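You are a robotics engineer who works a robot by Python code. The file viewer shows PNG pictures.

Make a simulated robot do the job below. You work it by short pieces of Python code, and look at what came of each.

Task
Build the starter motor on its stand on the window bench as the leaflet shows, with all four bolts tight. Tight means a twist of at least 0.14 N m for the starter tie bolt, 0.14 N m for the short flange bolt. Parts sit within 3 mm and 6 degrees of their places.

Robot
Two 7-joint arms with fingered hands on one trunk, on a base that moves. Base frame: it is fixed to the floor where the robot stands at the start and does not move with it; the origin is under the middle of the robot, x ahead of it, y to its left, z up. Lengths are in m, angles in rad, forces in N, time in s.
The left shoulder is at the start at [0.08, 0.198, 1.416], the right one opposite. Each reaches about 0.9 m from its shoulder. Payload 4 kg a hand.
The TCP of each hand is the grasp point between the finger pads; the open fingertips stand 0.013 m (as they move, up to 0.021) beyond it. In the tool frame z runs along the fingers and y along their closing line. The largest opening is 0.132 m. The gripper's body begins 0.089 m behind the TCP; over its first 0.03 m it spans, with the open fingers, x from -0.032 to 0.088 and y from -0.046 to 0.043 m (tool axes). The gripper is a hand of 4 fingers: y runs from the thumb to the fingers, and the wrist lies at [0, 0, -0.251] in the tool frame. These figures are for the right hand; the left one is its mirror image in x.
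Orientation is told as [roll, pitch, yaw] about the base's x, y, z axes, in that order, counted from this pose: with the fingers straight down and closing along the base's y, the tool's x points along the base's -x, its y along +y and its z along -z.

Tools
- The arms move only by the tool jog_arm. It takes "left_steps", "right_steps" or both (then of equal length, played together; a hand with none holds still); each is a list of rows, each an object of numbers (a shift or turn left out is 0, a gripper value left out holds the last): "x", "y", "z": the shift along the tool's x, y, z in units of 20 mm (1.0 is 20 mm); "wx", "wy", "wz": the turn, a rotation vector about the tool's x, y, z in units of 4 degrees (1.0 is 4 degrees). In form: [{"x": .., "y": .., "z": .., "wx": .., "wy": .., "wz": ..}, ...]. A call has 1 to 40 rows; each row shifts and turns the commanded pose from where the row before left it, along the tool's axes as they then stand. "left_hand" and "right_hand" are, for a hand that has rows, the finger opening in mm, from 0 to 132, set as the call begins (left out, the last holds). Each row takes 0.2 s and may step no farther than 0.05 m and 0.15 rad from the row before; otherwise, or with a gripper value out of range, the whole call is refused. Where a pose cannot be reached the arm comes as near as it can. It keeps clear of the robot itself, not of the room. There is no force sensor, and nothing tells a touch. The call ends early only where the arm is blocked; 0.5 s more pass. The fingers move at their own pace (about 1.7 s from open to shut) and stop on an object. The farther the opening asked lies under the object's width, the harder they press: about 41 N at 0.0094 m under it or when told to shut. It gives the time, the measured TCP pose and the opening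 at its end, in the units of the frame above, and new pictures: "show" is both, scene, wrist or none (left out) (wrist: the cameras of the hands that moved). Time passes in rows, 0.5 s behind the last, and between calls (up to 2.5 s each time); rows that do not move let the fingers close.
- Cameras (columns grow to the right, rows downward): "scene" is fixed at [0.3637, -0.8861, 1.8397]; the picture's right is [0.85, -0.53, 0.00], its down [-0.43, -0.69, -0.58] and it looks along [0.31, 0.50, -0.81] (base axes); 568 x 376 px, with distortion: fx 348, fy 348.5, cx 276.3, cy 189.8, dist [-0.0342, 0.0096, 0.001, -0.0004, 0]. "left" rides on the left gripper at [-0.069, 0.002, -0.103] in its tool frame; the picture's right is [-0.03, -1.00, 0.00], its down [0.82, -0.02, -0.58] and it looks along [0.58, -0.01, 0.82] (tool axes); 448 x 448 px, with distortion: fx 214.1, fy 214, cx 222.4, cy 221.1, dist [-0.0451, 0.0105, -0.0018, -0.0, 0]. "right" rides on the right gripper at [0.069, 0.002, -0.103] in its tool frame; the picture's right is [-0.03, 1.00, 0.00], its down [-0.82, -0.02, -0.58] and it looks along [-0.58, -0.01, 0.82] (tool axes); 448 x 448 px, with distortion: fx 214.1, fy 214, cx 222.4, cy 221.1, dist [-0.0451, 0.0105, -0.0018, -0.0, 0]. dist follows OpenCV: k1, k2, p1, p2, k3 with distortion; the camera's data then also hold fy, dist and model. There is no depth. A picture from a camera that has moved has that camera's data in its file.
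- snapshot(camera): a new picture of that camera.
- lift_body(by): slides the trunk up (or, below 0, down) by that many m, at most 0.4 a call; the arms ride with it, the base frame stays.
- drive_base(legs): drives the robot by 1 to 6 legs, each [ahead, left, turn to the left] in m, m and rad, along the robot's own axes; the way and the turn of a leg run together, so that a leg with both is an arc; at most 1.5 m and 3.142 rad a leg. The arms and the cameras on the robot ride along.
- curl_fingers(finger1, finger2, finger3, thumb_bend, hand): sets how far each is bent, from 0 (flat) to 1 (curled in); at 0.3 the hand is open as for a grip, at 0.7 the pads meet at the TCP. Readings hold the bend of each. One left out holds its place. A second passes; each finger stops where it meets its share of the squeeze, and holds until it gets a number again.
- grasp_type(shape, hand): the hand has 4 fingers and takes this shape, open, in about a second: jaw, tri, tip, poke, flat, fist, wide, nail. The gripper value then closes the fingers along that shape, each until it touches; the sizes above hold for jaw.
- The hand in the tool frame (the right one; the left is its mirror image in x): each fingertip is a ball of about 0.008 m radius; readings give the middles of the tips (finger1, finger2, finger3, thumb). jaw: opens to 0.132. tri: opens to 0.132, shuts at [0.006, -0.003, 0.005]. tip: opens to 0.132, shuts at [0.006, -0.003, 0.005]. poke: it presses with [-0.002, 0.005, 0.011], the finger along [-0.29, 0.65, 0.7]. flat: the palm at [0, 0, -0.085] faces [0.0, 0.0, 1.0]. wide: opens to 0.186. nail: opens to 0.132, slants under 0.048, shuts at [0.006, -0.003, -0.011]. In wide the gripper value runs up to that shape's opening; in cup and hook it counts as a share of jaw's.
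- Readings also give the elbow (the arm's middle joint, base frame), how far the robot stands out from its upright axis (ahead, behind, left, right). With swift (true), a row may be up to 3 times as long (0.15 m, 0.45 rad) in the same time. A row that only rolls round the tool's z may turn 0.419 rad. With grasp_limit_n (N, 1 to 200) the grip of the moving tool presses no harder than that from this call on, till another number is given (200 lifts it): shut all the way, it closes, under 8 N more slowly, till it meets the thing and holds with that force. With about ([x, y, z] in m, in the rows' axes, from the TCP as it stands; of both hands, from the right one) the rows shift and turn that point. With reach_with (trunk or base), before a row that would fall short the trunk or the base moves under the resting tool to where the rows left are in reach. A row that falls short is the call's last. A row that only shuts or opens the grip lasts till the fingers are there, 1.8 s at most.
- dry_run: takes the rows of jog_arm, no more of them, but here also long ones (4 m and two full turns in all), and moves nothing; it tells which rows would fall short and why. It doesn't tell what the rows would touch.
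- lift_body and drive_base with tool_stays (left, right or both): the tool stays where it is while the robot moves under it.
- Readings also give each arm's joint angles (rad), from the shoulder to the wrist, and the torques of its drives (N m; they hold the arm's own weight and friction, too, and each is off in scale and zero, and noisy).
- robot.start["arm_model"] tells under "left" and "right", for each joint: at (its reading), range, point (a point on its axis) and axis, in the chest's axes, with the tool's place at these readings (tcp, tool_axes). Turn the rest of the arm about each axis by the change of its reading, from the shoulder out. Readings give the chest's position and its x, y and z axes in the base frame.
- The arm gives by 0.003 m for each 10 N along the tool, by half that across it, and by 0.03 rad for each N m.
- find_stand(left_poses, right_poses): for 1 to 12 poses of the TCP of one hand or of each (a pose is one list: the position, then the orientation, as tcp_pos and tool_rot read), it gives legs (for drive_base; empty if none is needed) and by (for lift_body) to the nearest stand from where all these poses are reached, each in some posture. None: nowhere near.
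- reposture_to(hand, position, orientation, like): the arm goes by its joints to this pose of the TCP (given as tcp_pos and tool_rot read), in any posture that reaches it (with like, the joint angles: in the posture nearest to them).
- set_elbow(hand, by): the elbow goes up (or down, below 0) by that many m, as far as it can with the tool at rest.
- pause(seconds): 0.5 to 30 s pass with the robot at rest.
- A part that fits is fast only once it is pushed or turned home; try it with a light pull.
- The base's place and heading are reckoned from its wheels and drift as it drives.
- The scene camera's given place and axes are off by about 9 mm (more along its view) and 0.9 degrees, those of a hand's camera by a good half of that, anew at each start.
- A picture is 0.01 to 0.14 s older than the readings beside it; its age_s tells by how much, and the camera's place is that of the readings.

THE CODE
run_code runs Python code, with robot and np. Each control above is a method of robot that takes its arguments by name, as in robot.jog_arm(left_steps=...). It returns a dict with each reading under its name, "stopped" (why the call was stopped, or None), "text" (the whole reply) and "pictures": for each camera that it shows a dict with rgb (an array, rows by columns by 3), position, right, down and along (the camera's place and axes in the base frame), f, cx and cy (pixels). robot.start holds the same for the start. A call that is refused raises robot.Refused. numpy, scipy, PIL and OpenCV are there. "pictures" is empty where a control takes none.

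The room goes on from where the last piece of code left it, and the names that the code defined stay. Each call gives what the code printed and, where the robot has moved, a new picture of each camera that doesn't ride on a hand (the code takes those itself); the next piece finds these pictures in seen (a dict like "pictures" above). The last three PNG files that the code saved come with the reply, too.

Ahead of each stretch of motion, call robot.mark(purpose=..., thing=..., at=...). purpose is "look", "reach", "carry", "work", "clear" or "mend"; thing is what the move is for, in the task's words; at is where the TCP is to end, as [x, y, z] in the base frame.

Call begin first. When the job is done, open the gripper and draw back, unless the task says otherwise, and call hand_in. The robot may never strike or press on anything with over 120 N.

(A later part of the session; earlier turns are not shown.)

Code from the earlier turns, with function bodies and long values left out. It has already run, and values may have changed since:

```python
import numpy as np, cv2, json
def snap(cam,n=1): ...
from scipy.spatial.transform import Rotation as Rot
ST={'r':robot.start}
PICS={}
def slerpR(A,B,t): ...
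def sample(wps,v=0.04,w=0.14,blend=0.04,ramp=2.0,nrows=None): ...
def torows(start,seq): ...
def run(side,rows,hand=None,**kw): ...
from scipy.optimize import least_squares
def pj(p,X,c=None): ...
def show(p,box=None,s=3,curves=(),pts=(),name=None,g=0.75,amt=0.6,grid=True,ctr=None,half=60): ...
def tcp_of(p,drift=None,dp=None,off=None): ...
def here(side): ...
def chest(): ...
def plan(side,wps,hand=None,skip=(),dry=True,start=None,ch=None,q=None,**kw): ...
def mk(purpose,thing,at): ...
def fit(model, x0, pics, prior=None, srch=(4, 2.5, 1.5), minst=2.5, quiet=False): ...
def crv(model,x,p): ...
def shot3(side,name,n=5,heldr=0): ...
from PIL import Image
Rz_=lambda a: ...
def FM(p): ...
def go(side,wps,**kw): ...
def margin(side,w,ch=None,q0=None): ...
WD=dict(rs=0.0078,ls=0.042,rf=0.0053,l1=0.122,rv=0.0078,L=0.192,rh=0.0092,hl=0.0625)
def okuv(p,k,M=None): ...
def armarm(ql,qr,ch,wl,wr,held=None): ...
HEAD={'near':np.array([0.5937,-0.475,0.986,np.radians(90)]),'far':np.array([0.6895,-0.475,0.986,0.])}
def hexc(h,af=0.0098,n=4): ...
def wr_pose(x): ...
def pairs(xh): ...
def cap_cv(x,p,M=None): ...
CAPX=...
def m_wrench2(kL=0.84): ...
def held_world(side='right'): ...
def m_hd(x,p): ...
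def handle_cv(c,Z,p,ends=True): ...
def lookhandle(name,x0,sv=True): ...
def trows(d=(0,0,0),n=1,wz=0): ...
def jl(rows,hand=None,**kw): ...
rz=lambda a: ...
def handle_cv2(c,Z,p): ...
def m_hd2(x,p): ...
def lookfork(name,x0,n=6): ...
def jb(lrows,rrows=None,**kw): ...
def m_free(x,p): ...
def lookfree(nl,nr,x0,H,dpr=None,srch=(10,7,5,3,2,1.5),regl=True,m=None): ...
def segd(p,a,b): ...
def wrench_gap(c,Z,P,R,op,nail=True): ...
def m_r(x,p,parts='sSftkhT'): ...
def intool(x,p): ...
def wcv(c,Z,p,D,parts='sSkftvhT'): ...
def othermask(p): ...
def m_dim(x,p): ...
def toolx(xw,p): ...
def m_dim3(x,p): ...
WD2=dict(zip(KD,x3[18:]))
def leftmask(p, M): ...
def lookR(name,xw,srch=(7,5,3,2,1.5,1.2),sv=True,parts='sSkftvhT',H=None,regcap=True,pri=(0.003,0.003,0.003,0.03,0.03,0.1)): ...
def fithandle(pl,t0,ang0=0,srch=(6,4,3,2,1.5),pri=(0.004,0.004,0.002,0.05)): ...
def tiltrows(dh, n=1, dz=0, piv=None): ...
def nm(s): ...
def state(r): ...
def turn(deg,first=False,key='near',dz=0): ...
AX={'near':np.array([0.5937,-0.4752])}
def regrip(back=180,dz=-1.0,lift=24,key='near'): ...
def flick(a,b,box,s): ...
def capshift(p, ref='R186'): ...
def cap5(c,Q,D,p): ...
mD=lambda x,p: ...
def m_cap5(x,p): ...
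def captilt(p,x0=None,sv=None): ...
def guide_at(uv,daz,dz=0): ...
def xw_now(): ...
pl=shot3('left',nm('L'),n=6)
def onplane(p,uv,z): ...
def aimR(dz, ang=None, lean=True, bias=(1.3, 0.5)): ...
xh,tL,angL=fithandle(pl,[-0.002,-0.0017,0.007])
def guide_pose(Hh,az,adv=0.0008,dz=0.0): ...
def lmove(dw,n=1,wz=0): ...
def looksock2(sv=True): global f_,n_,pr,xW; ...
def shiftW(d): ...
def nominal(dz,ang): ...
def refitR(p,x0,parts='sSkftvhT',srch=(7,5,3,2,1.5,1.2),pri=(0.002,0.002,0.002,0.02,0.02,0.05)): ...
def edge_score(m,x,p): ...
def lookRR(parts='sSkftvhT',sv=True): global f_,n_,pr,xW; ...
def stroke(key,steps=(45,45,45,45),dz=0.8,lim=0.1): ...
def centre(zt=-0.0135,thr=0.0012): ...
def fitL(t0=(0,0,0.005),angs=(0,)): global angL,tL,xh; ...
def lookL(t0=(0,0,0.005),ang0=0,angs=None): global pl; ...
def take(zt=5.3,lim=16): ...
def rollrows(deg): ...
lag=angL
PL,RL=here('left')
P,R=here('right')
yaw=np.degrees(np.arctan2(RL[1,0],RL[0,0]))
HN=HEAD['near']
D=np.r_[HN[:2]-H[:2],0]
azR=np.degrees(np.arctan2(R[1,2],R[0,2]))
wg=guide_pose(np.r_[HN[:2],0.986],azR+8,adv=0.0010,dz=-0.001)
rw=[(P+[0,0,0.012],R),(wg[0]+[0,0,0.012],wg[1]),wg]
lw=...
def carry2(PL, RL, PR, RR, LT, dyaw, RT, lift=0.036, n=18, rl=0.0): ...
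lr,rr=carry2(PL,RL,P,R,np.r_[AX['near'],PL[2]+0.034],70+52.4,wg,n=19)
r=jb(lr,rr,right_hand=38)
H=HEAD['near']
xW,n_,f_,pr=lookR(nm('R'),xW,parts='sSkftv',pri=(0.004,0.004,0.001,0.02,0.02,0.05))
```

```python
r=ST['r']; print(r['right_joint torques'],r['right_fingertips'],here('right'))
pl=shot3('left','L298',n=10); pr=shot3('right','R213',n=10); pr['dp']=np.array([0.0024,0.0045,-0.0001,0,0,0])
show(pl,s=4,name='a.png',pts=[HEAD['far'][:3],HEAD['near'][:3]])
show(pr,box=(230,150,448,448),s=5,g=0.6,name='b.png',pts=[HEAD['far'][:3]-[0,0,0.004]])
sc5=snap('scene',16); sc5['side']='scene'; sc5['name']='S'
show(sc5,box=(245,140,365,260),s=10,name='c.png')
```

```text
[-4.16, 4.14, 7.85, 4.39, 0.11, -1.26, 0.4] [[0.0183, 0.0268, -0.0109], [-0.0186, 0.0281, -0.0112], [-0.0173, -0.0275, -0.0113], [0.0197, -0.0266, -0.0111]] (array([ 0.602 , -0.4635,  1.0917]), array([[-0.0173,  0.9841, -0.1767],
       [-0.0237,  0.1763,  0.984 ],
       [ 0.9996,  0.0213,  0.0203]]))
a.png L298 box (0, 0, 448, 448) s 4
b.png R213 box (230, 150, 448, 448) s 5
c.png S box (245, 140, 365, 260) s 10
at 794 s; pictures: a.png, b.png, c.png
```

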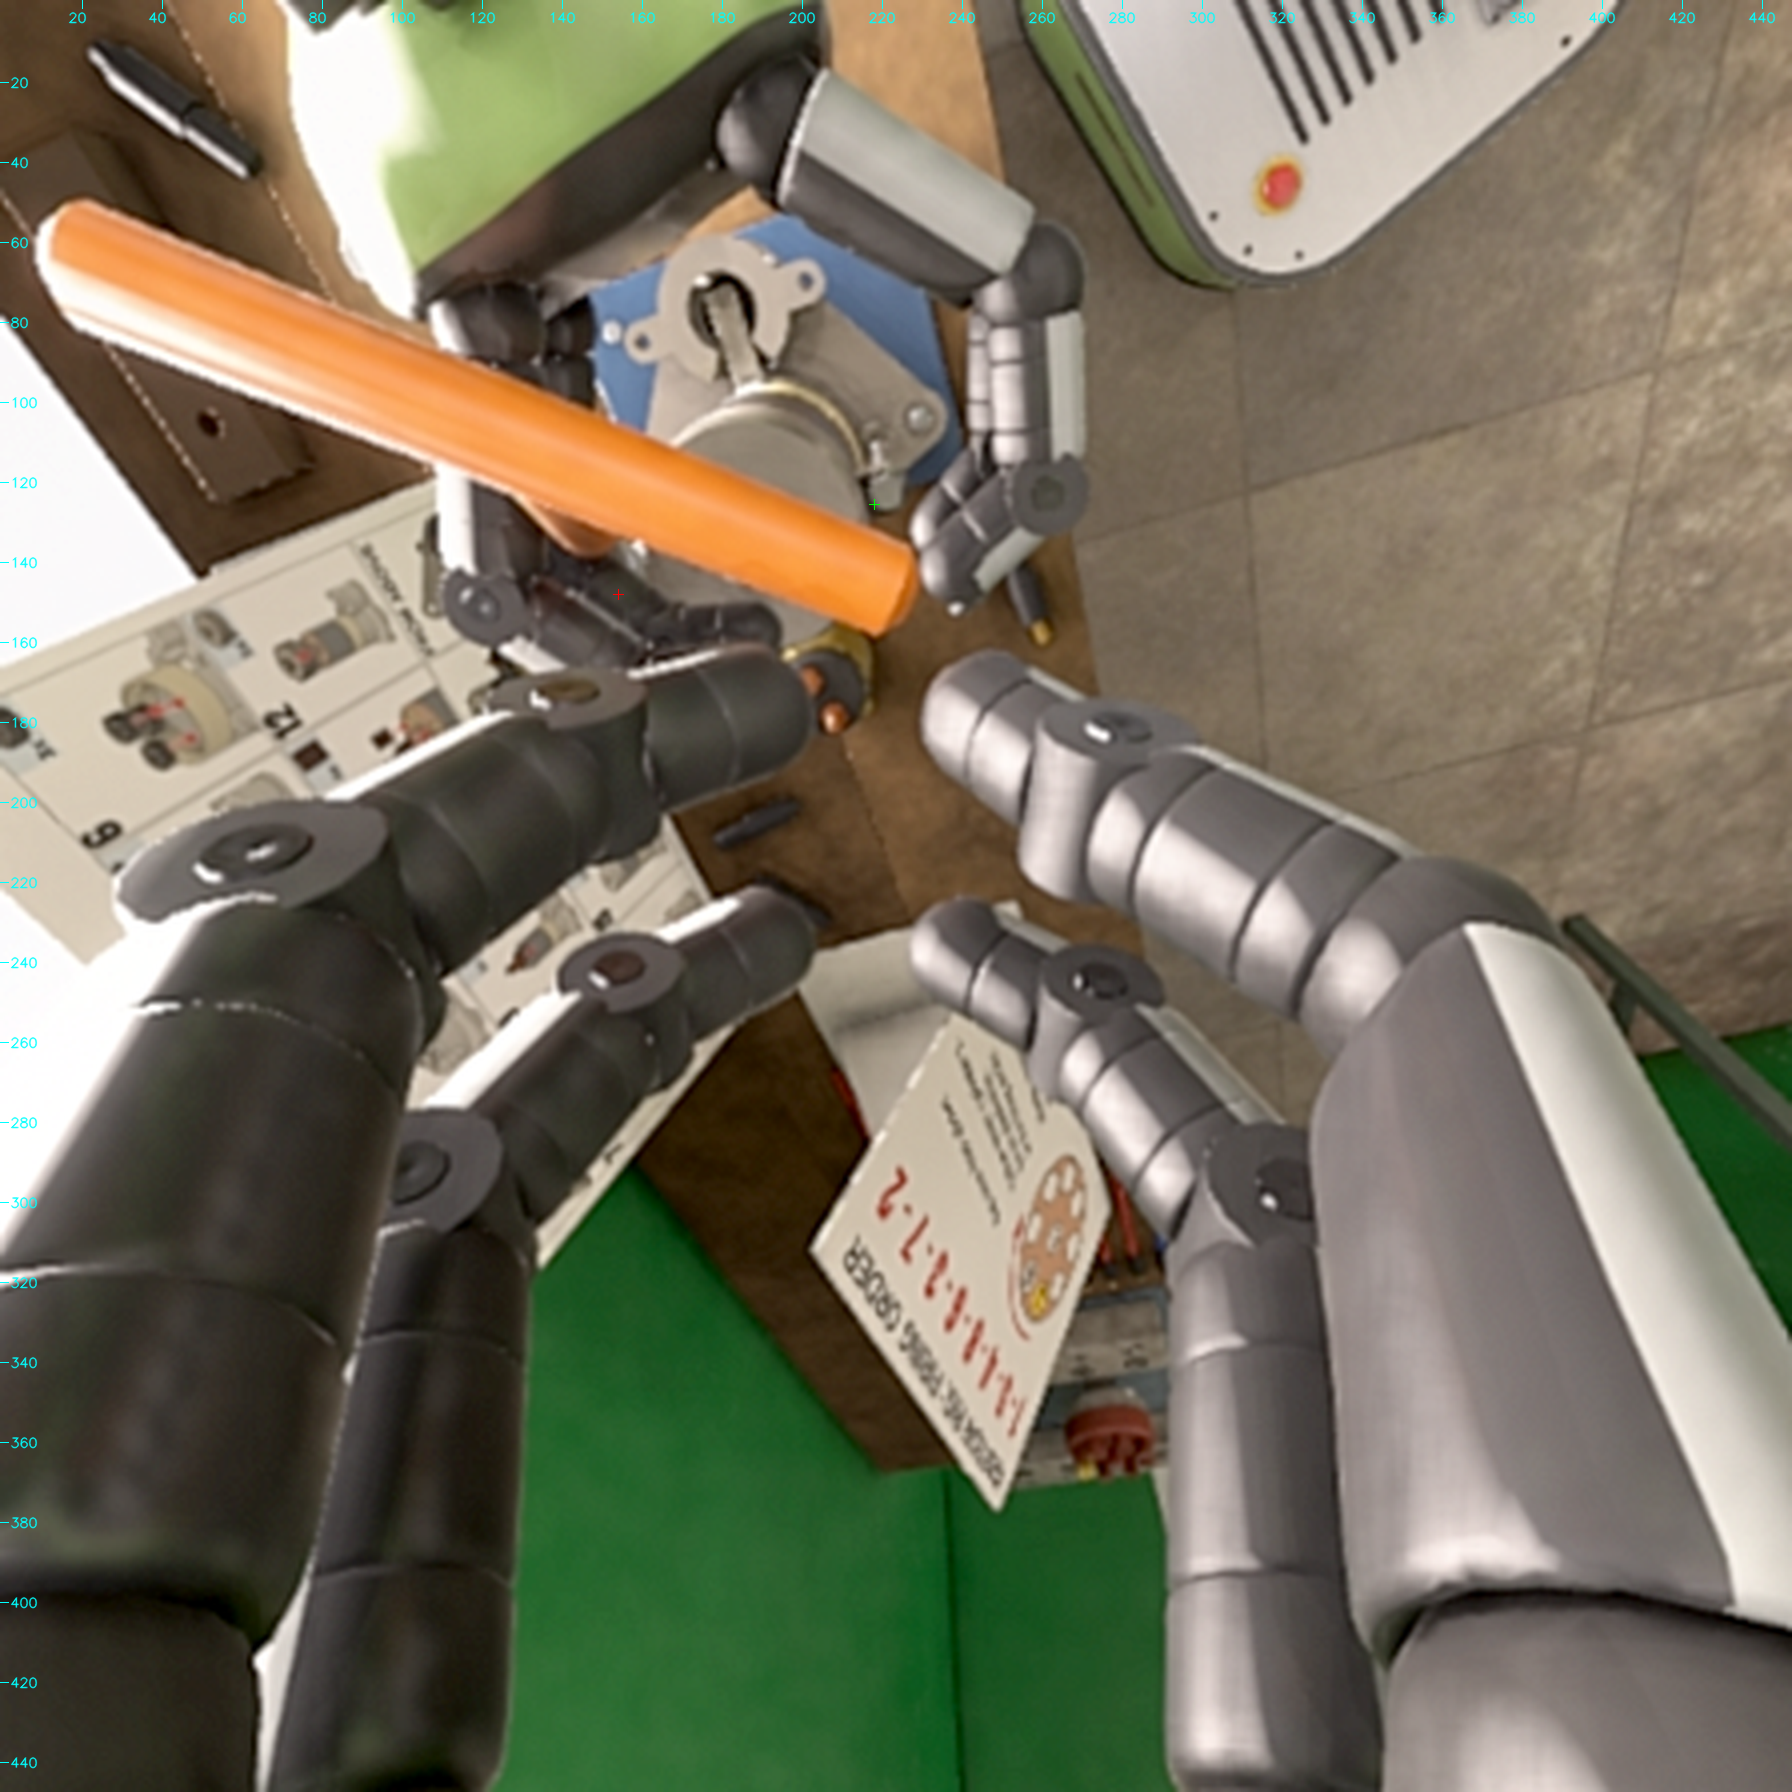

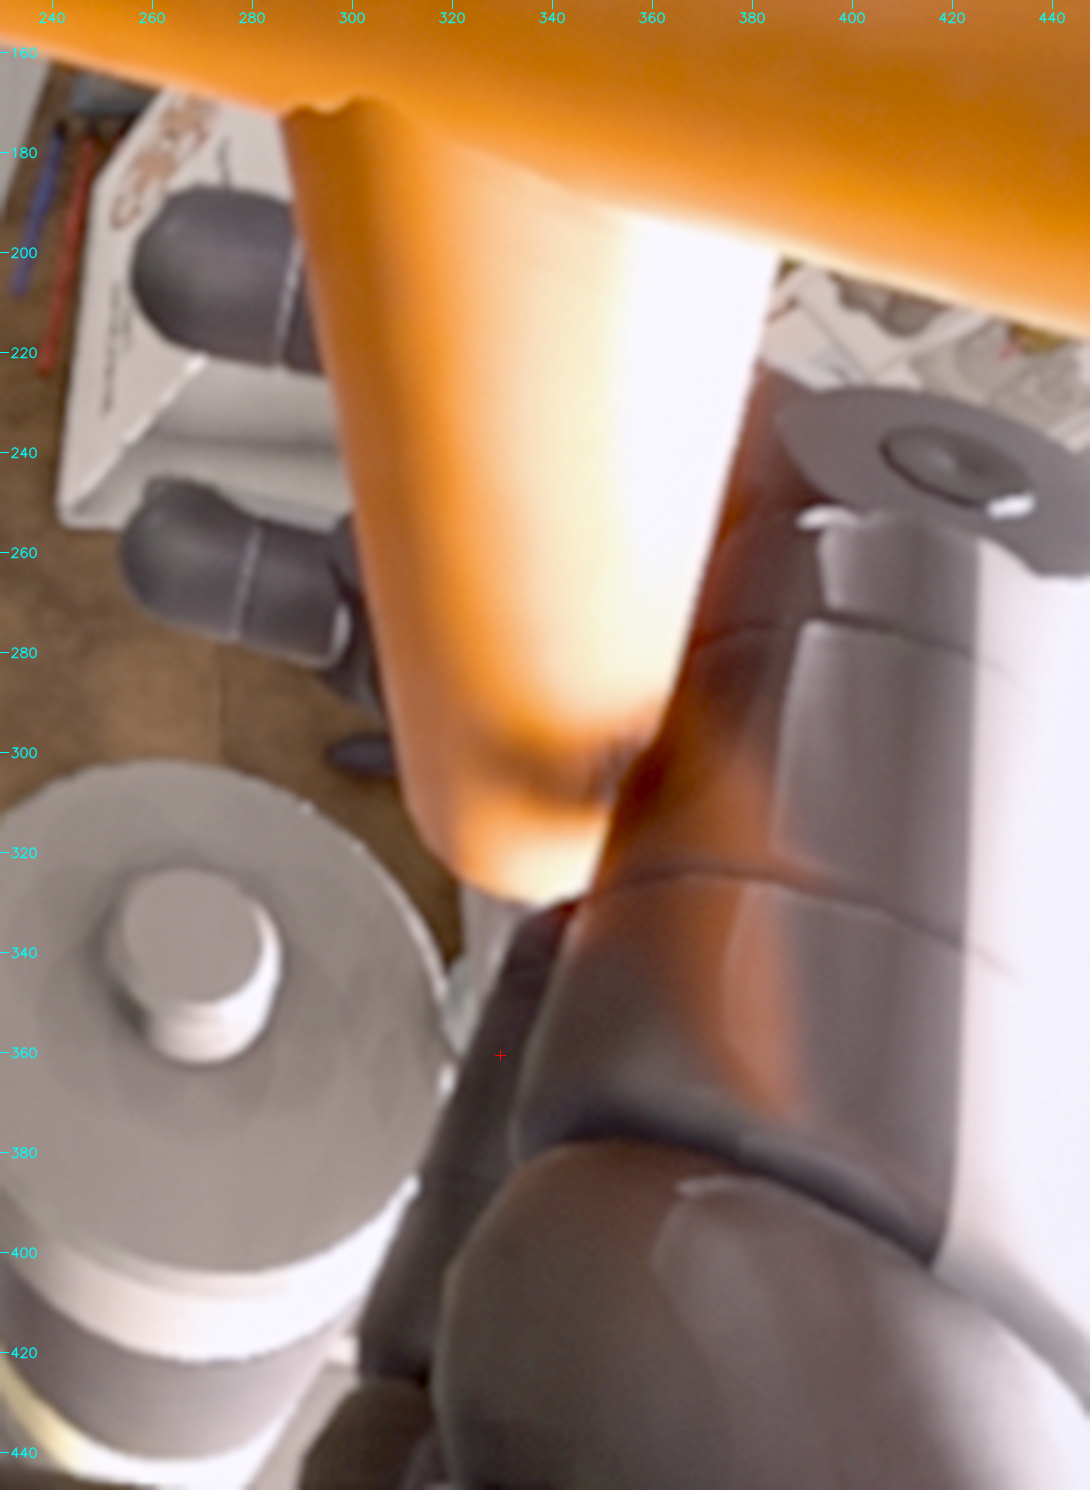

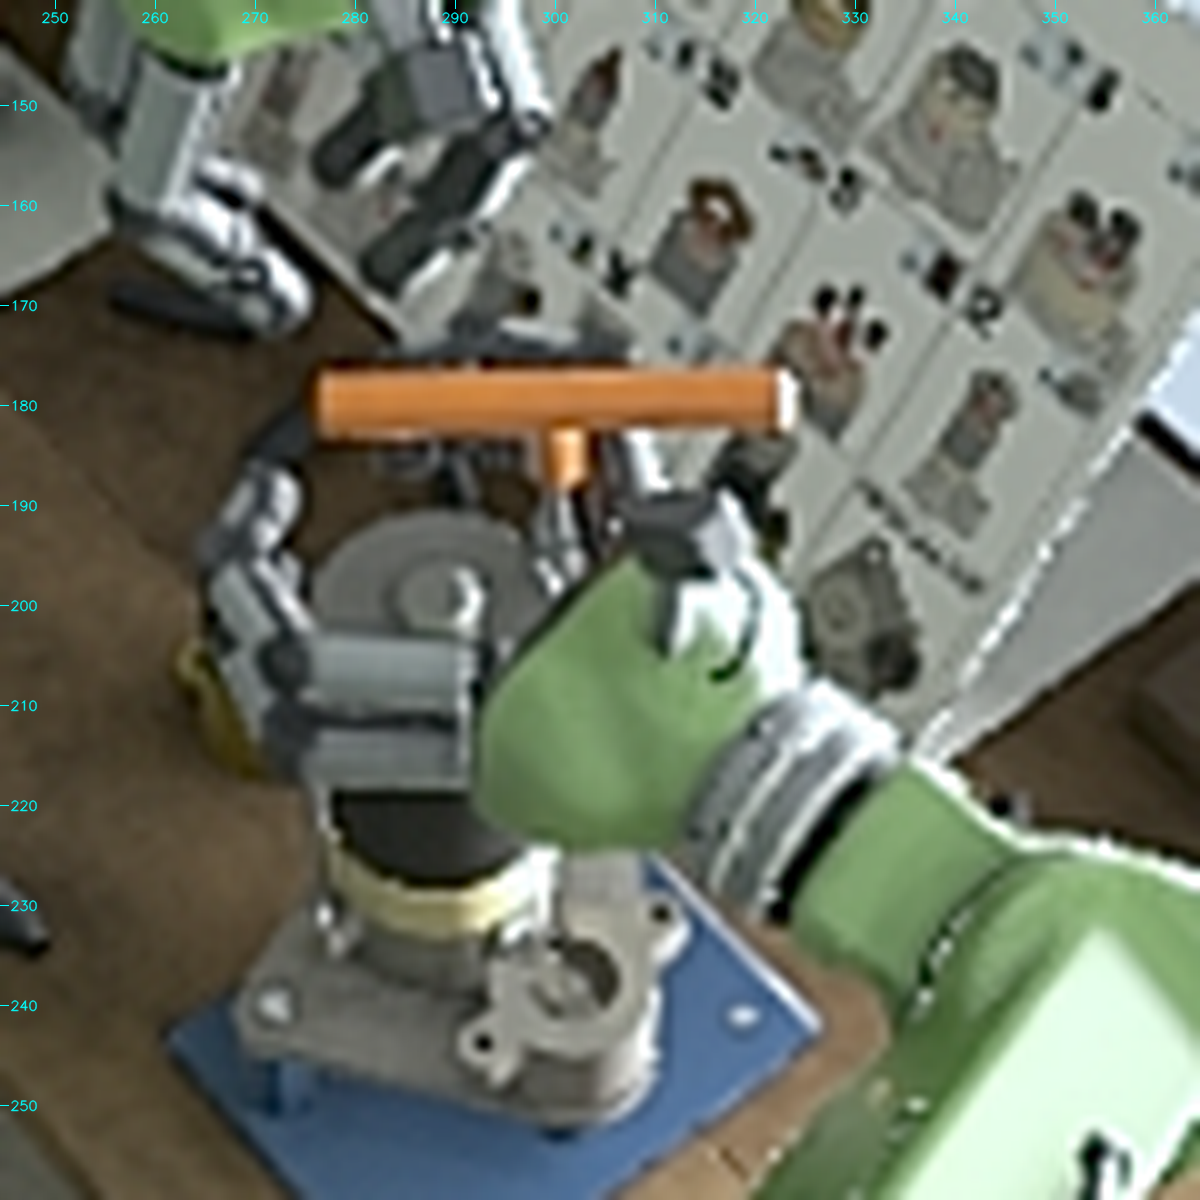

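```python
pr['dp']=np.array([-0.0022,0.0038,0,0,0,0.]); H=HEAD['far']
def tri2(uvl,uvr,x0):
    so=least_squares(lambda x:np.r_[pj(pl,x)[0]-uvl,pj(pr,x)[0]-uvr],x0,x_scale=0.001); return so.x,so.fun.round(1)
def resw(x):
    c,Z=wr_pose(x); e1=c+Z[:,2]*0.1908+Z[:,0]*0.058; e2=c+Z[:,2]*0.1908-Z[:,0]*0.058
    return np.r_[pj(pl,e1)[0]-[222,147],pj(pl,e2)[0]-[17,62],(pj(pr,e1)[0]-[143,108])/3,(pj(pr,c+Z[:,2]*0.1245)[0]-[337,308])/3,(x[:3]-[H[0]-0.002,H[1],0.976])/0.002,(pj(sc5,e1)[0]-[276.5,179.7])*2,(pj(sc5,e2)[0]-[323.5,179.5])*2]
so=least_squares(resw,np.r_[H[:2],0.976,-0.25,-0.2,np.radians(145)],x_scale=0.001); xJ=so.x; print(so.fun.round(1)); intool(xJ,pr)
c,Z=wr_pose(xJ); print('handle centre',c+Z[:,2]*0.1908, Z[:,0])
Image.fromarray(np.hstack([show(p,s=2,curves=wcv(c,Z,p,WD)) for p in (pl,pr)])).save('a.png')
for n in ('force','wrenchF','extforce','tauF'):
    if n in globals(): print(n)
```

```text
[-0.1  0.2 -0.2  0.7  0.9 -0.4 -0.4  0.7 -0.5 -0.5  2.9  0.5  1.5 -0.8  1.6]
tip-head [-3.  -1.1 -4.3] lean [-19.9 -19.1] angle 139.8 near [ 36.7 -59.9] far [ 49.6 -51.5] tcp at 121.0
handle centre [ 0.6285 -0.5313  1.1549] [-0.7564  0.6527 -0.0431]
at 794 s; pictures: a.png
```

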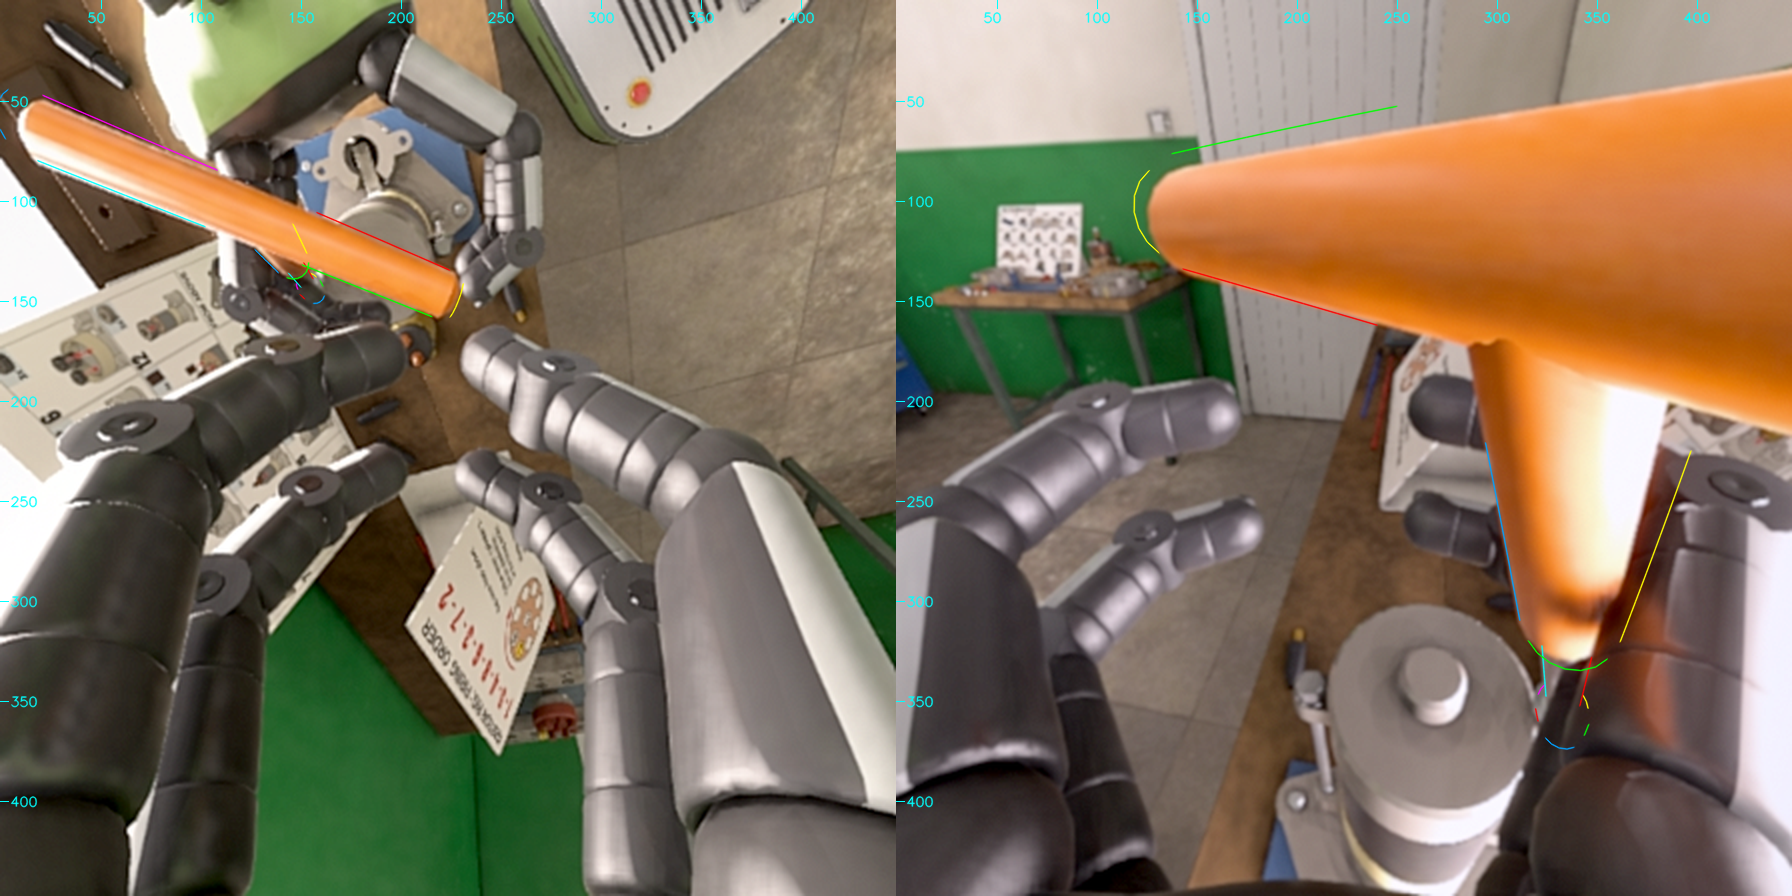

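```python
mk('mend','wrench',here('right')[0]+[0.017,-0.01,0])
r=run('right',trows((0,16,-11),3)); print(r['right_joint torques'],here('right')[0])
def look3():
    global pl,pr,sc5
    pl=shot3('left',nm('L'),n=8); pr=shot3('right',nm('R'),n=8); pr['dp']=np.array([-0.0022,0.0038,0,0,0,0.]); sc5=snap('scene',10); sc5['side']='scene'; sc5['name']='S'
look3(); c,Z=wr_pose(xJ)
Image.fromarray(np.hstack([show(p,s=2,curves=wcv(c,Z,p,WD)+crv(cap_cv,CAPX,p)) for p in (pl,pr)])).save('a.png')
show(sc5,box=(245,140,365,260),s=8,name='c.png')
```

```text
[-0.84, 10.18, 11.02, 5.91, 1.11, 0.39, 0.03] [ 0.6128 -0.475   1.0901]
c.png S box (245, 140, 365, 260) s 8
at 796 s; pictures: scene, a.png, c.png
```

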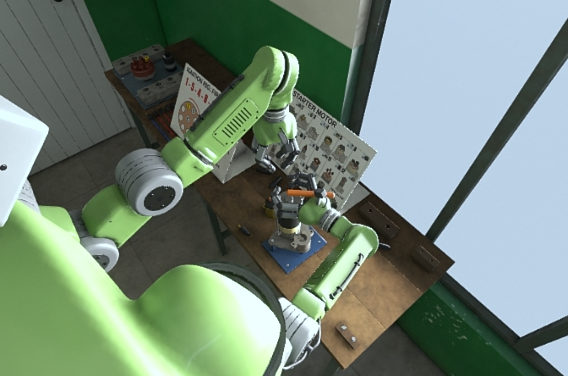

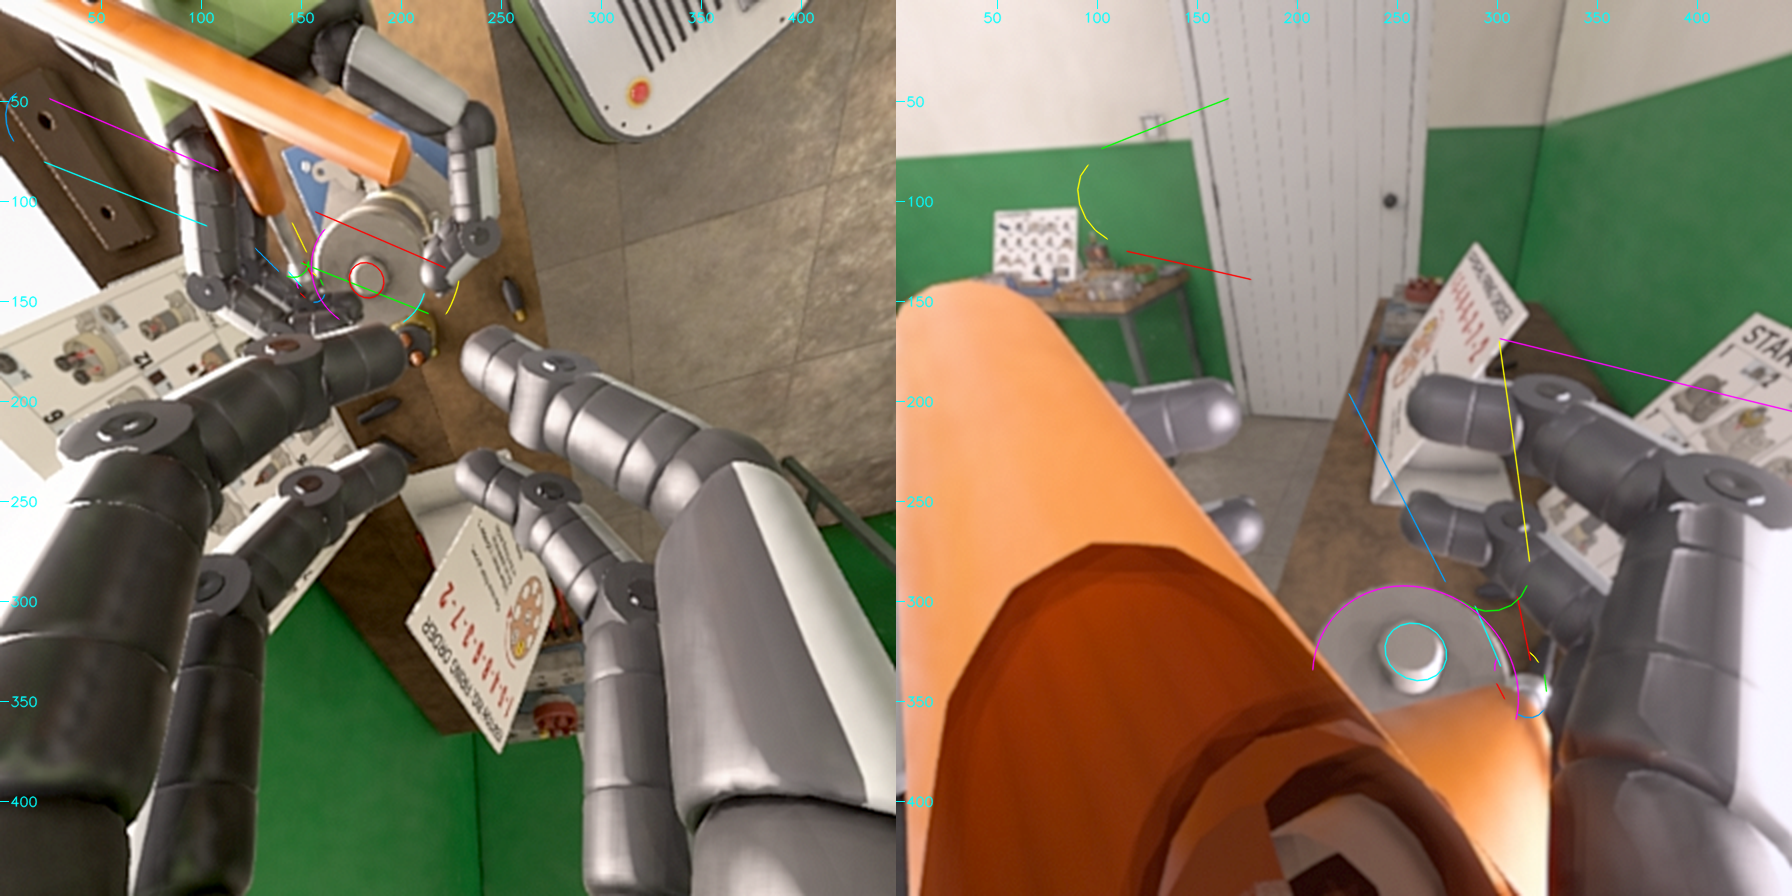

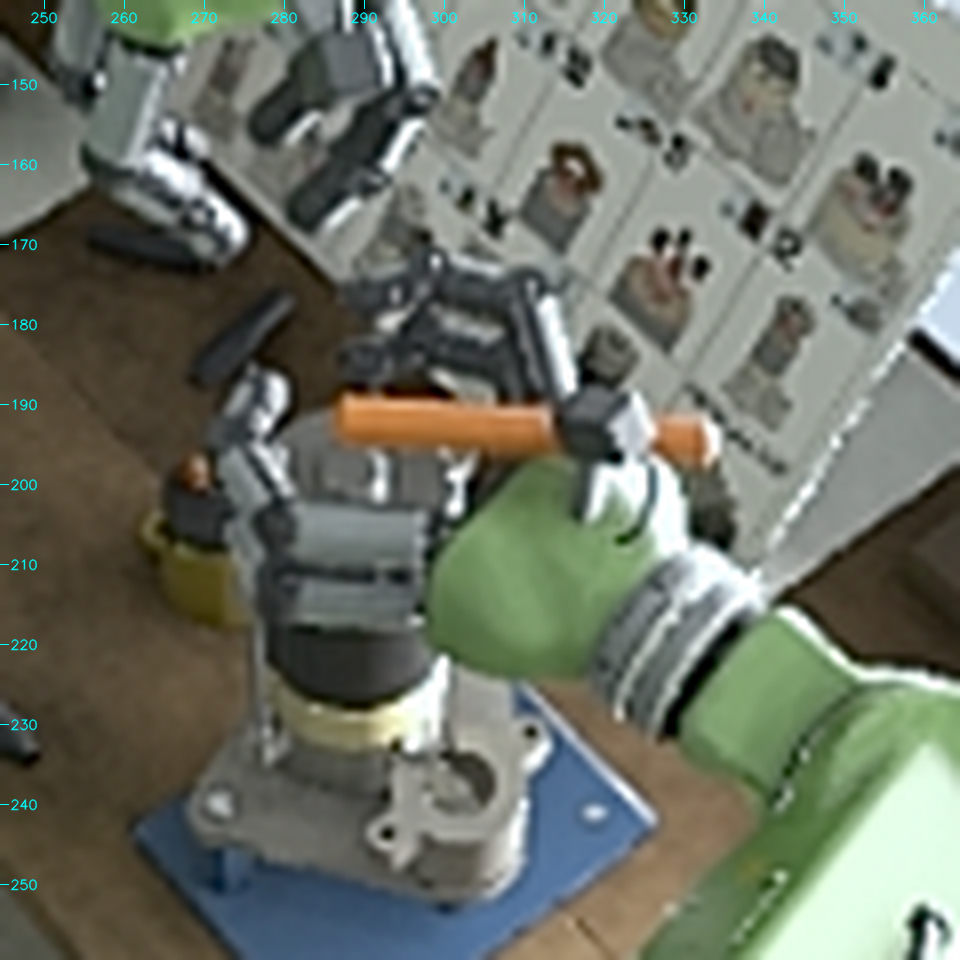

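```python
def resw(x):
    c,Z=wr_pose(x); e1=c+Z[:,2]*0.1908+Z[:,0]*0.058; e2=c+Z[:,2]*0.1908-Z[:,0]*0.058
    return np.r_[pj(pl,e1)[0]-[198,80],pj(pl,c+Z[:,2]*0.1245)[0]-[133,100],(x[:3]-[H[0],H[1],0.981])/0.002,(pj(sc5,e1)[0]-[286.5,191.7])*2,(pj(sc5,e2)[0]-[334.3,195])*2]
so=least_squares(resw,np.r_[H[:2],0.98,-0.25,-0.5,np.radians(140)],x_scale=0.001); xJ=so.x; print(so.fun.round(1))
mJ=lambda x,p:[okuv(p,k,FM(p)) for k in wcv(*wr_pose(x),p,dict(WD2,rv=0.0072,rh=0.0072,rf=0.0038,hl=0.057),'sfvth')]
xJ=fit(mJ,xJ,[pl],prior=[0.002,0.002,0.002,0.02,0.02,0.03],srch=(4,3,2,1.5)); intool(xJ,pr)
c,Z=wr_pose(xJ); P,R=tcp_of(pr); print('handle centre',c+Z[:,2]*0.1908, Z[:,0],'axis',Z[:,2]); print('tool: tip',(R.T@(c-P)*1000).round(1),'handle',(R.T@(c+Z[:,2]*0.1908-P)*1000).round(1),'dir',(R.T@Z[:,0]).round(2),'axis',(R.T@Z[:,2]).round(2))
show(pl,box=(0,0,260,180),s=7,curves=crv(mJ,xJ,pl)+hexc(np.r_[H[:2],0.982,0.13]),name='a.png')
show(pr,box=(270,290,370,400),s=10,curves=hexc(np.r_[H[:2],0.982,0.13])+wcv(c,Z,pr,WD2,'sSkf'),name='b.png')
```

```text
[-0.5  0.2 -0.2 -0.3 -0.2 -0.1  0.6  1.2  0.7 -2.4 -0.2]
fit [ 688.6 -474.   984.3 -426.5 -669.6 2422.9] +- [ 0.49  0.86  0.97  3.63 11.89  3.03] rms px 0.4 n 100
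tip-head [-0.7  0.7 -1.7] lean [-24.4 -38.4] angle 138.8 near [ 17.6 -80.5] far [ 34.3 -62.5] tcp at 128.4
handle centre [ 0.6289 -0.5678  1.1394] [-0.7678  0.6346  0.0879] axis [-0.3129 -0.4913  0.8128]
tool: tip [-106.    75.1  -18.3] handle [ 51.5   2.1 -97.3] dir [ 0.08 -0.65  0.75] axis [ 0.83 -0.38 -0.41]
a.png L299 box (0, 0, 260, 180) s 7
b.png R214 box (270, 290, 370, 400) s 10
at 796 s; pictures: a.png, b.png
```

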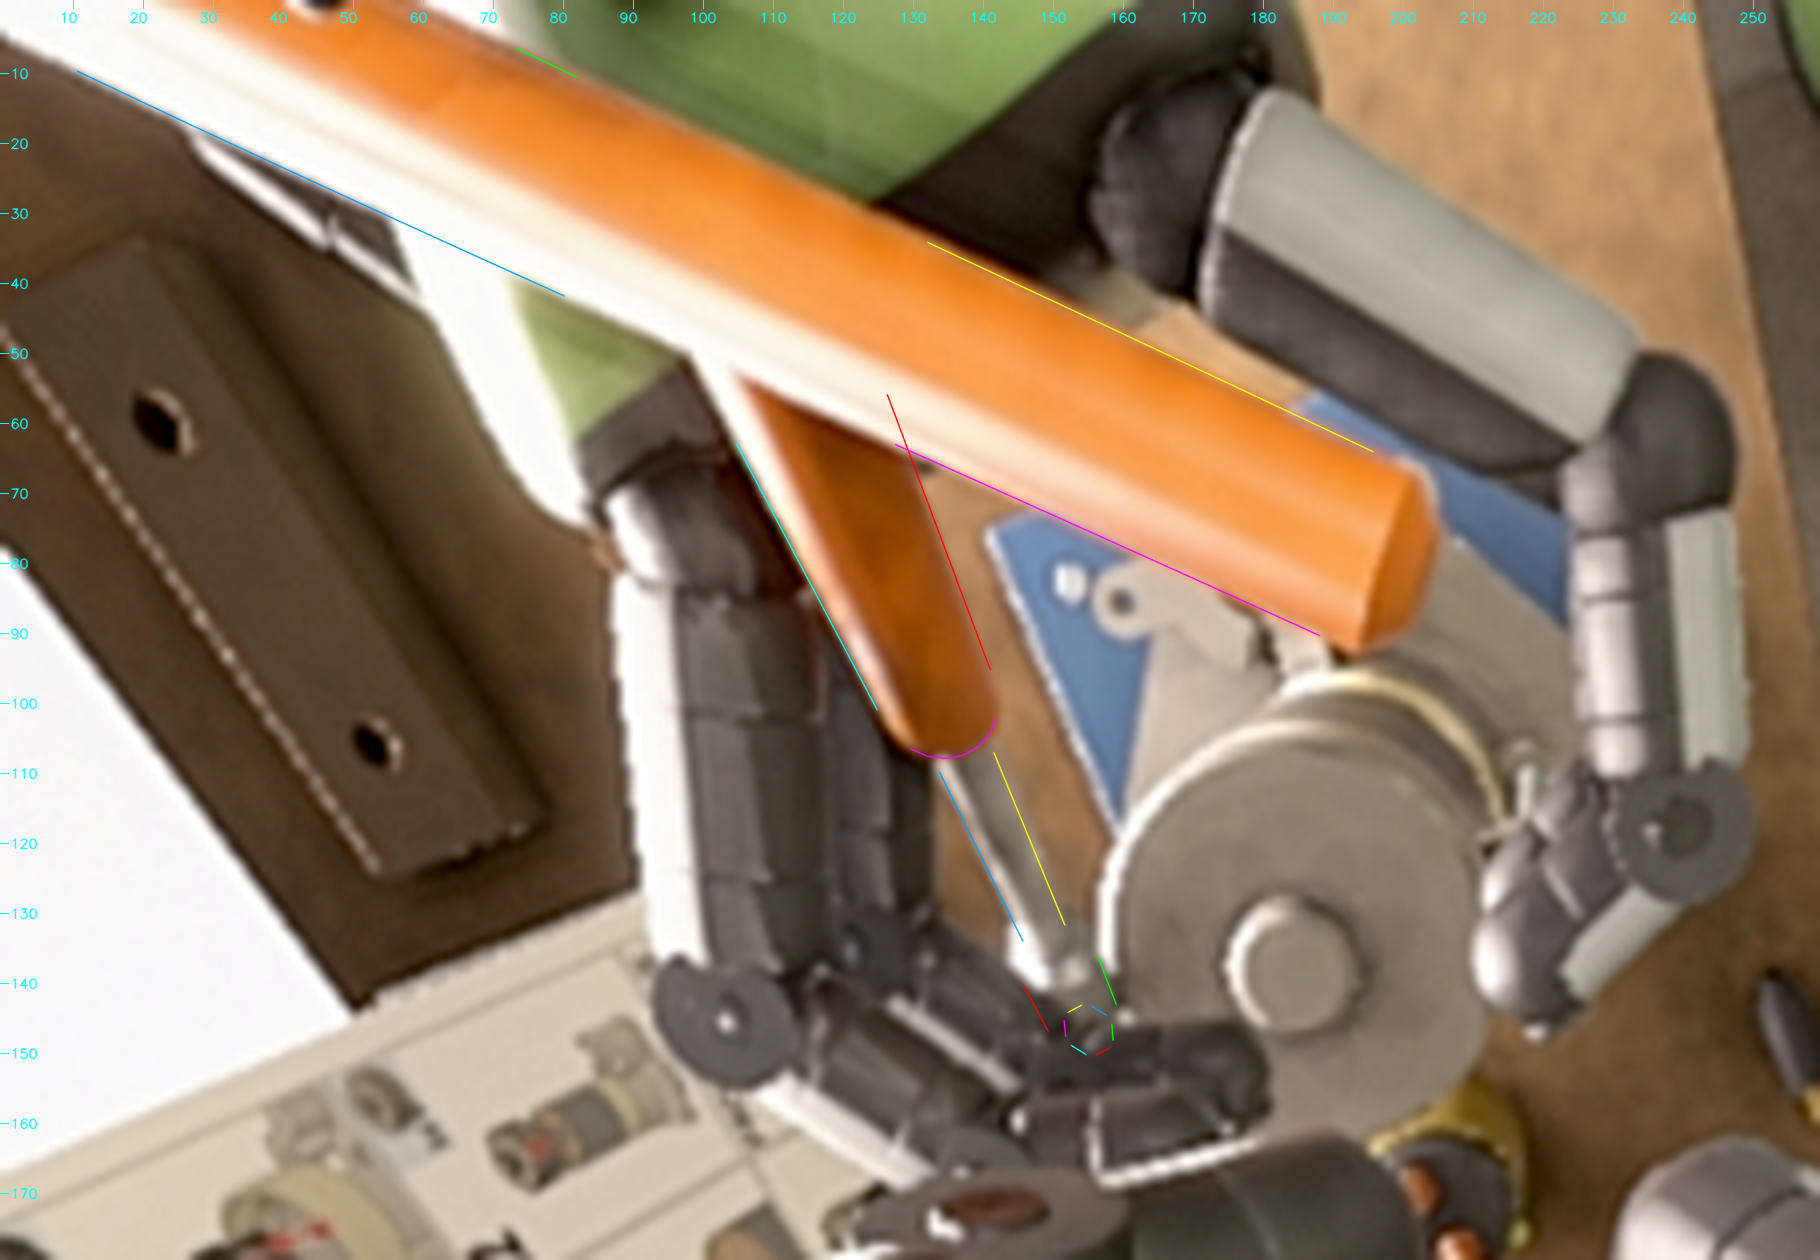

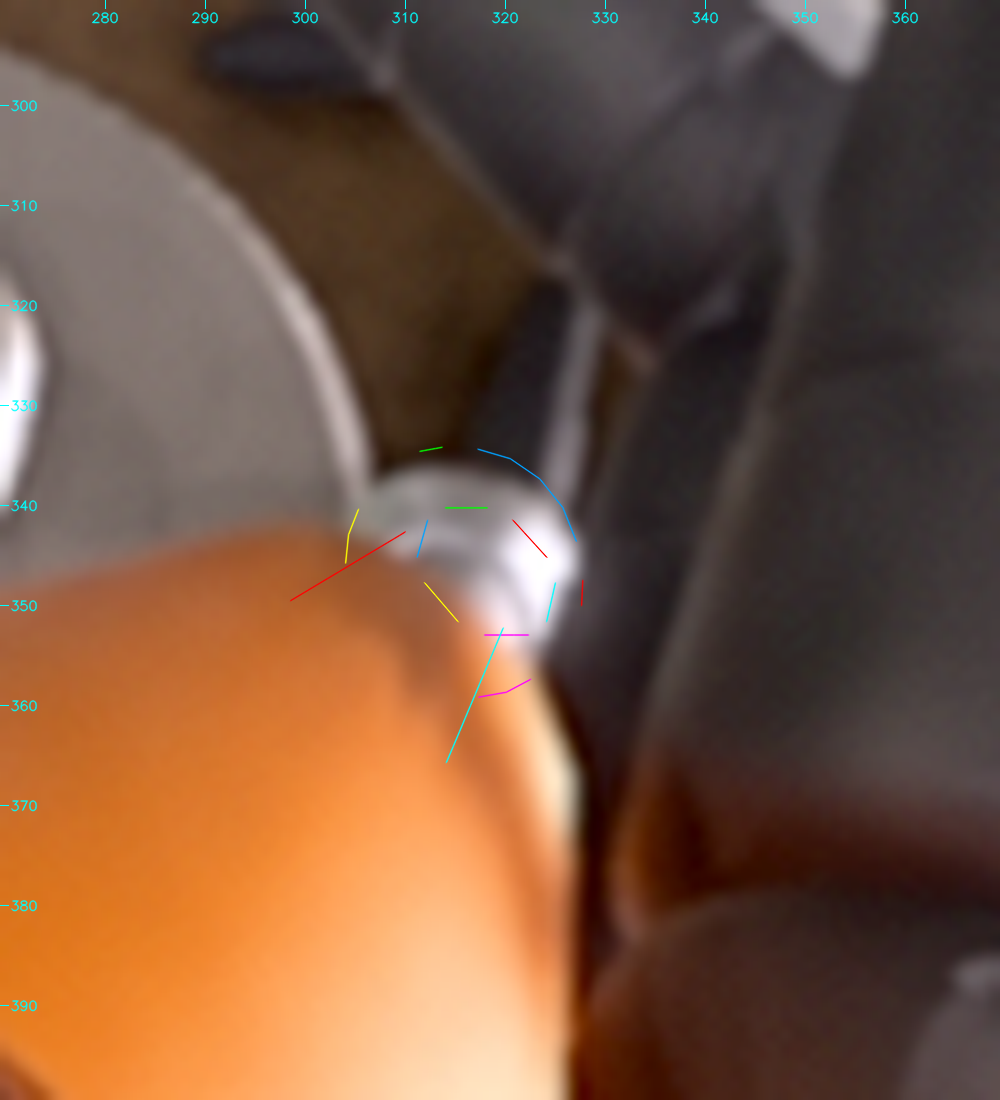

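```python
c,Z=wr_pose(xJ); hc=c+Z[:,2]*0.1908; hd=Z[:,0]; PL,RL=here('left'); P,R=here('right'); Pr,Rr=tcp_of(pr)
def Lgrip(s,tilt):
    x=hd; z=np.array([0,0,-1.]); z=z-x*(z@x); z/=np.linalg.norm(z); za=-Z[:,2]
    zz=z*(1-tilt)+za*tilt; zz/=np.linalg.norm(zz); Rm=np.c_[x,np.cross(zz,x),zz]
    return (hc+hd*s-zz*0.0045,Rm)
piv=c-Z[:,2]*0.0+np.array([0,0,-0.002]); rvU=np.cross(Z[:,2],[0,0,1.]); rvU=rvU/np.linalg.norm(rvU)*np.arccos(Z[2,2]); print(np.degrees(np.linalg.norm(rvU)))
def arcp(w,f,fr=None):
    Q=Rot.from_rotvec(rvU*f).as_matrix(); return (piv+Q@(w[0]-piv),Rot.from_rotvec(rvU*(f if fr is None else fr)).as_matrix()@w[1])
for tilt in (0,0.3,0.6,1.0):
    g=Lgrip(0.038,tilt); print(tilt,g[0].round(4),margin('left',g)[:2],margin('left',(g[0]-g[1][:,2]*0.03,g[1]))[0],margin('left',arcp(g,1))[:2])
    rows=torows((PL,RL),sample([(PL,RL),(g[0]-g[1][:,2]*0.03,g[1]),g],blend=0.01)); print('   ',robot.dry_run(left_steps=rows)['text'].split('\n')[0])
```

```text
35.6247829775239
0 [ 0.6    -0.5439  1.1472] (np.float64(0.057), array([-0.61,  0.43,  1.12,  0.42,  1.85,  2.81,  2.94])) 0.056 (np.float64(-1832100246762.472), array([-0.24,  1.5 , -0.21,  0.33,  2.25,  2.88,  2.62]))
    every row is in reach
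0.3 [ 0.5995 -0.5445  1.1472] (np.float64(0.064), array([-0.69,  0.33,  1.09,  0.63,  1.68,  2.8 ,  2.94])) 0.058 (np.float64(0.191), array([-0.28,  1.47, -0.15,  0.36,  2.32,  2.67,  2.81]))
    every row is in reach
0.6 [ 0.599  -0.5452  1.1469] (np.float64(0.08), array([-0.78,  0.28,  0.96,  0.89,  1.49,  2.78,  2.92])) 0.069 (np.float64(0.176), array([-0.33,  0.99,  0.59,  0.26,  2.19,  2.69,  2.83]))
    every row is in reach
1.0 [ 0.5983 -0.5459  1.1464] (np.float64(0.119), array([-0.88,  0.37,  0.5 ,  1.35,  1.25,  2.74,  2.88])) 0.099 (np.float64(0.17), array([-0.41,  0.7 ,  0.83,  0.48,  2.  ,  2.69,  2.83]))
    every row is in reach
at 796 s; pictures: scene
```

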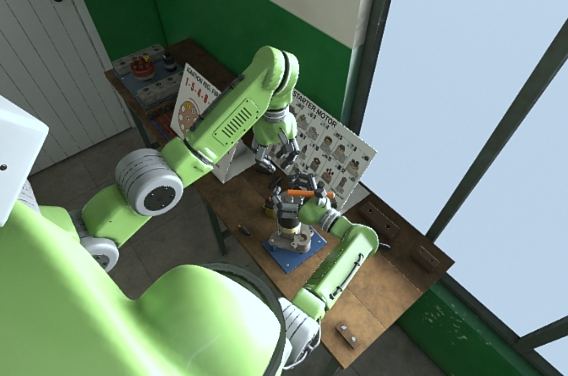

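```python
def Lgrip(s,tilt):
    x=-hd; z=np.array([0,0,-1.]); z=z-x*(z@x); z/=np.linalg.norm(z); za=-Z[:,2]
    zz=z*(1-tilt)+za*tilt; zz/=np.linalg.norm(zz); Rm=np.c_[x,np.cross(zz,x),zz]
    return (hc+hd*s-zz*0.0045,Rm)
def fsph(op,nail):
    S=[]
    for sx in(-1,1):
        for s in(-1,1):
            t=np.array([sx*0.018,s*(op/2000+0.008),-0.011 if nail else 0.005]); sl=np.radians(67 if nail else 43)
            k=t+0.0235*np.array([0,s*np.sin(sl),-np.cos(sl)]); k2=np.array([sx*.018,s*(0.05+op/1000*0.4),-.046]) if nail else k+0.034*np.array([0,s*0.6,-0.8]); b=np.array([sx*.018,s*.033,-.09])
            for a,b_,ra,rb in((t,k,.008,.011),(k,k2,.011,.013),(k2,b,.013,.013)):
                S+=[np.r_[a+(b_-a)*f,ra+(rb-ra)*f] for f in np.linspace(0,1,6)]
    return np.array(S)
def dbox(Q,lo,hi): return np.linalg.norm(np.maximum(0,np.maximum(np.array(lo)-Q,Q-np.array(hi))),axis=1)
def gapR(S,wr,opr):
    Q=(S[:,:3]-wr[0])@wr[1]; F=fsph(opr,True)
    return np.round([1000*(dbox(Q,(0.058,-0.012,-0.135),(0.088,0.015,-0.096))-S[:,3]).min(),1000*(dbox(Q,(-0.032,-0.046,-0.14),(0.032,0.046,-0.087))-S[:,3]).min(),1000*(np.linalg.norm(Q[:,None]-F[None,:,:3],axis=2)-S[:,3][:,None]-F[None,:,3]).min()],1)
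def Lsph(w,op): S=fsph(op,False); return np.c_[S[:,:3]@w[1].T+w[0],S[:,3]]
def Wsph(c,Z): return np.array([np.r_[c+Z[:,2]*h,0.0075 if h<0.044 else 0.004 if h<0.124 else 0.007] for h in np.arange(0,0.191,0.003)]+[np.r_[c+Z[:,2]*0.1908+Z[:,0]*s,0.007] for s in np.arange(-0.052,0.053,0.004)])
print('wrench now',gapR(Wsph(c,Z),(Pr,Rr),38))
for tilt in (0.3,0.5,0.7):
  for s in (0.036,0.039):
    g=Lgrip(s,tilt); print(tilt,s,'open',gapR(Lsph(g,28),(Pr,Rr),38),'shut',gapR(Lsph(g,13),(Pr,Rr),38),margin('left',g)[:2],margin('left',(g[0]-g[1][:,2]*0.03,g[1]))[0],margin('left',arcp(g,1))[:2])
```

```text
wrench now [-0.6 -6.6 -2. ]
0.3 0.036 open [ 8.8  8.9 11.6] shut [ 3.7 10.1 13.6] (np.float64(0.321), array([-0.69,  0.31,  1.29,  0.36,  1.91,  2.54,  0.04])) 0.246 (np.float64(-26394414778.756), array([-0.29,  1.53, -0.21,  0.33,  2.39,  2.59, -0.27]))
0.3 0.039 open [10.4  9.2 11. ] shut [ 5.7 10.4 13. ] (np.float64(0.319), array([-0.69,  0.29,  1.3 ,  0.35,  1.91,  2.54,  0.04])) 0.243 (np.float64(0.24), array([-0.28,  1.44, -0.05,  0.28,  2.36,  2.62, -0.3 ]))
0.5 0.036 open [10.1  6.2  9. ] shut [ 4.8  8.4 12. ] (np.float64(0.366), array([-0.75,  0.23,  1.29,  0.46,  1.82,  2.5 ,  0.08])) 0.293 (np.float64(0.195), array([-0.32,  1.1 ,  0.44,  0.23,  2.25,  2.67, -0.31]))
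0.5 0.039 open [11.6  6.5  8.3] shut [ 6.6  8.6 11.4] (np.float64(0.356), array([-0.75,  0.21,  1.3 ,  0.47,  1.81,  2.51,  0.07])) 0.282 (np.float64(0.186), array([-0.31,  1.09,  0.48,  0.22,  2.24,  2.68, -0.32]))
0.7 0.036 open [11.5  3.7  6.5] shut [ 6.   6.7 10.6] (np.float64(0.402), array([-0.81,  0.17,  1.26,  0.58,  1.72,  2.46,  0.11])) 0.322 (np.float64(0.221), array([-0.35,  0.91,  0.69,  0.26,  2.18,  2.64, -0.27]))
0.7 0.039 open [12.8  3.9  5.8] shut [ 7.7  6.9 10. ] (np.float64(0.394), array([-0.8 ,  0.15,  1.26,  0.59,  1.71,  2.47,  0.1 ])) 0.313 (np.float64(0.215), array([-0.35,  0.9 ,  0.72,  0.25,  2.18,  2.65, -0.28]))
at 796 s; pictures: none, as the robot has not moved
```

```python
g=Lgrip(0.036,0.6); pre=(g[0]-g[1][:,2]*0.03,g[1])
mid=(np.array([0.590,-0.50,1.198]),slerpR(RL,g[1],0.8))
lw=[mid,pre]; seq=sample([(PL,RL)]+lw,v=0.025,blend=0.01)
print(np.min([gapR(Lsph(w_,30),(Pr,Rr),38) for w_ in seq],0),len(seq))
WS=Wsph(c,Z); dW=lambda S,WS:round(1000*(np.linalg.norm(S[:,None,:3]-WS[None,:,:3],axis=2)-S[:,3][:,None]-WS[None,:,3]).min(),1)
print([dW(Lsph(w_,30),WS) for w_ in seq])
q=plan('left',lw,hand=30,blend=0.01); print(armarm(q,np.array(ST['r']['right_joint angles']),chest(),0.03,0.038))
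mk('mend','wrench',g[0])
r=go('left',lw,hand=30,v=0.025,blend=0.01,grasp_limit_n=20)
look3()
xJ2=fit(mJ,xJ,[pl],prior=[0.002,0.002,0.002,0.02,0.02,0.03],srch=(6,4,3,2,1.5))
show(pl,s=3,curves=crv(mJ,xJ2,pl),name='a.png'); print((xJ2-xJ).round(4))
```

```text
[ 9.7 32.7 35.9] 17
[np.float64(52.2), np.float64(49.2), np.float64(45.6), np.float64(42.5), np.float64(39.8), np.float64(37.8), np.float64(36.3), np.float64(35.4), np.float64(35.0), np.float64(35.1), np.float64(35.5), np.float64(32.6), np.float64(28.7), np.float64(19.2), np.float64(16.5), np.float64(20.3), np.float64(22.5)]
left 17 rows; every row is in reach | close: {} of 26 | ik 0.0001 [-0.8   0.24  1.59  0.05  1.9   2.31  0.28]
-0.011
left 17 rows; at [ 0.5981 -0.5567  1.172 ] err mm [ 2.7 -0.3 -2.7] deg [-0.18 -0.2   0.01] grip 0.0293 q [-0.791, 0.222, 1.478, 0.271, 1.803, 2.436, 0.154] t 800.1
fit [ 687.5 -475.6  982.  -430.2 -671.7 2423.1] +- [ 0.92  1.05  1.23  6.88 12.95  4.76] rms px 0.47 n 97
a.png L300 box (0, 0, 448, 448) s 3
[-0.0011 -0.0015 -0.0024 -0.0037 -0.0021  0.0003]
at 800 s; pictures: scene, a.png
```

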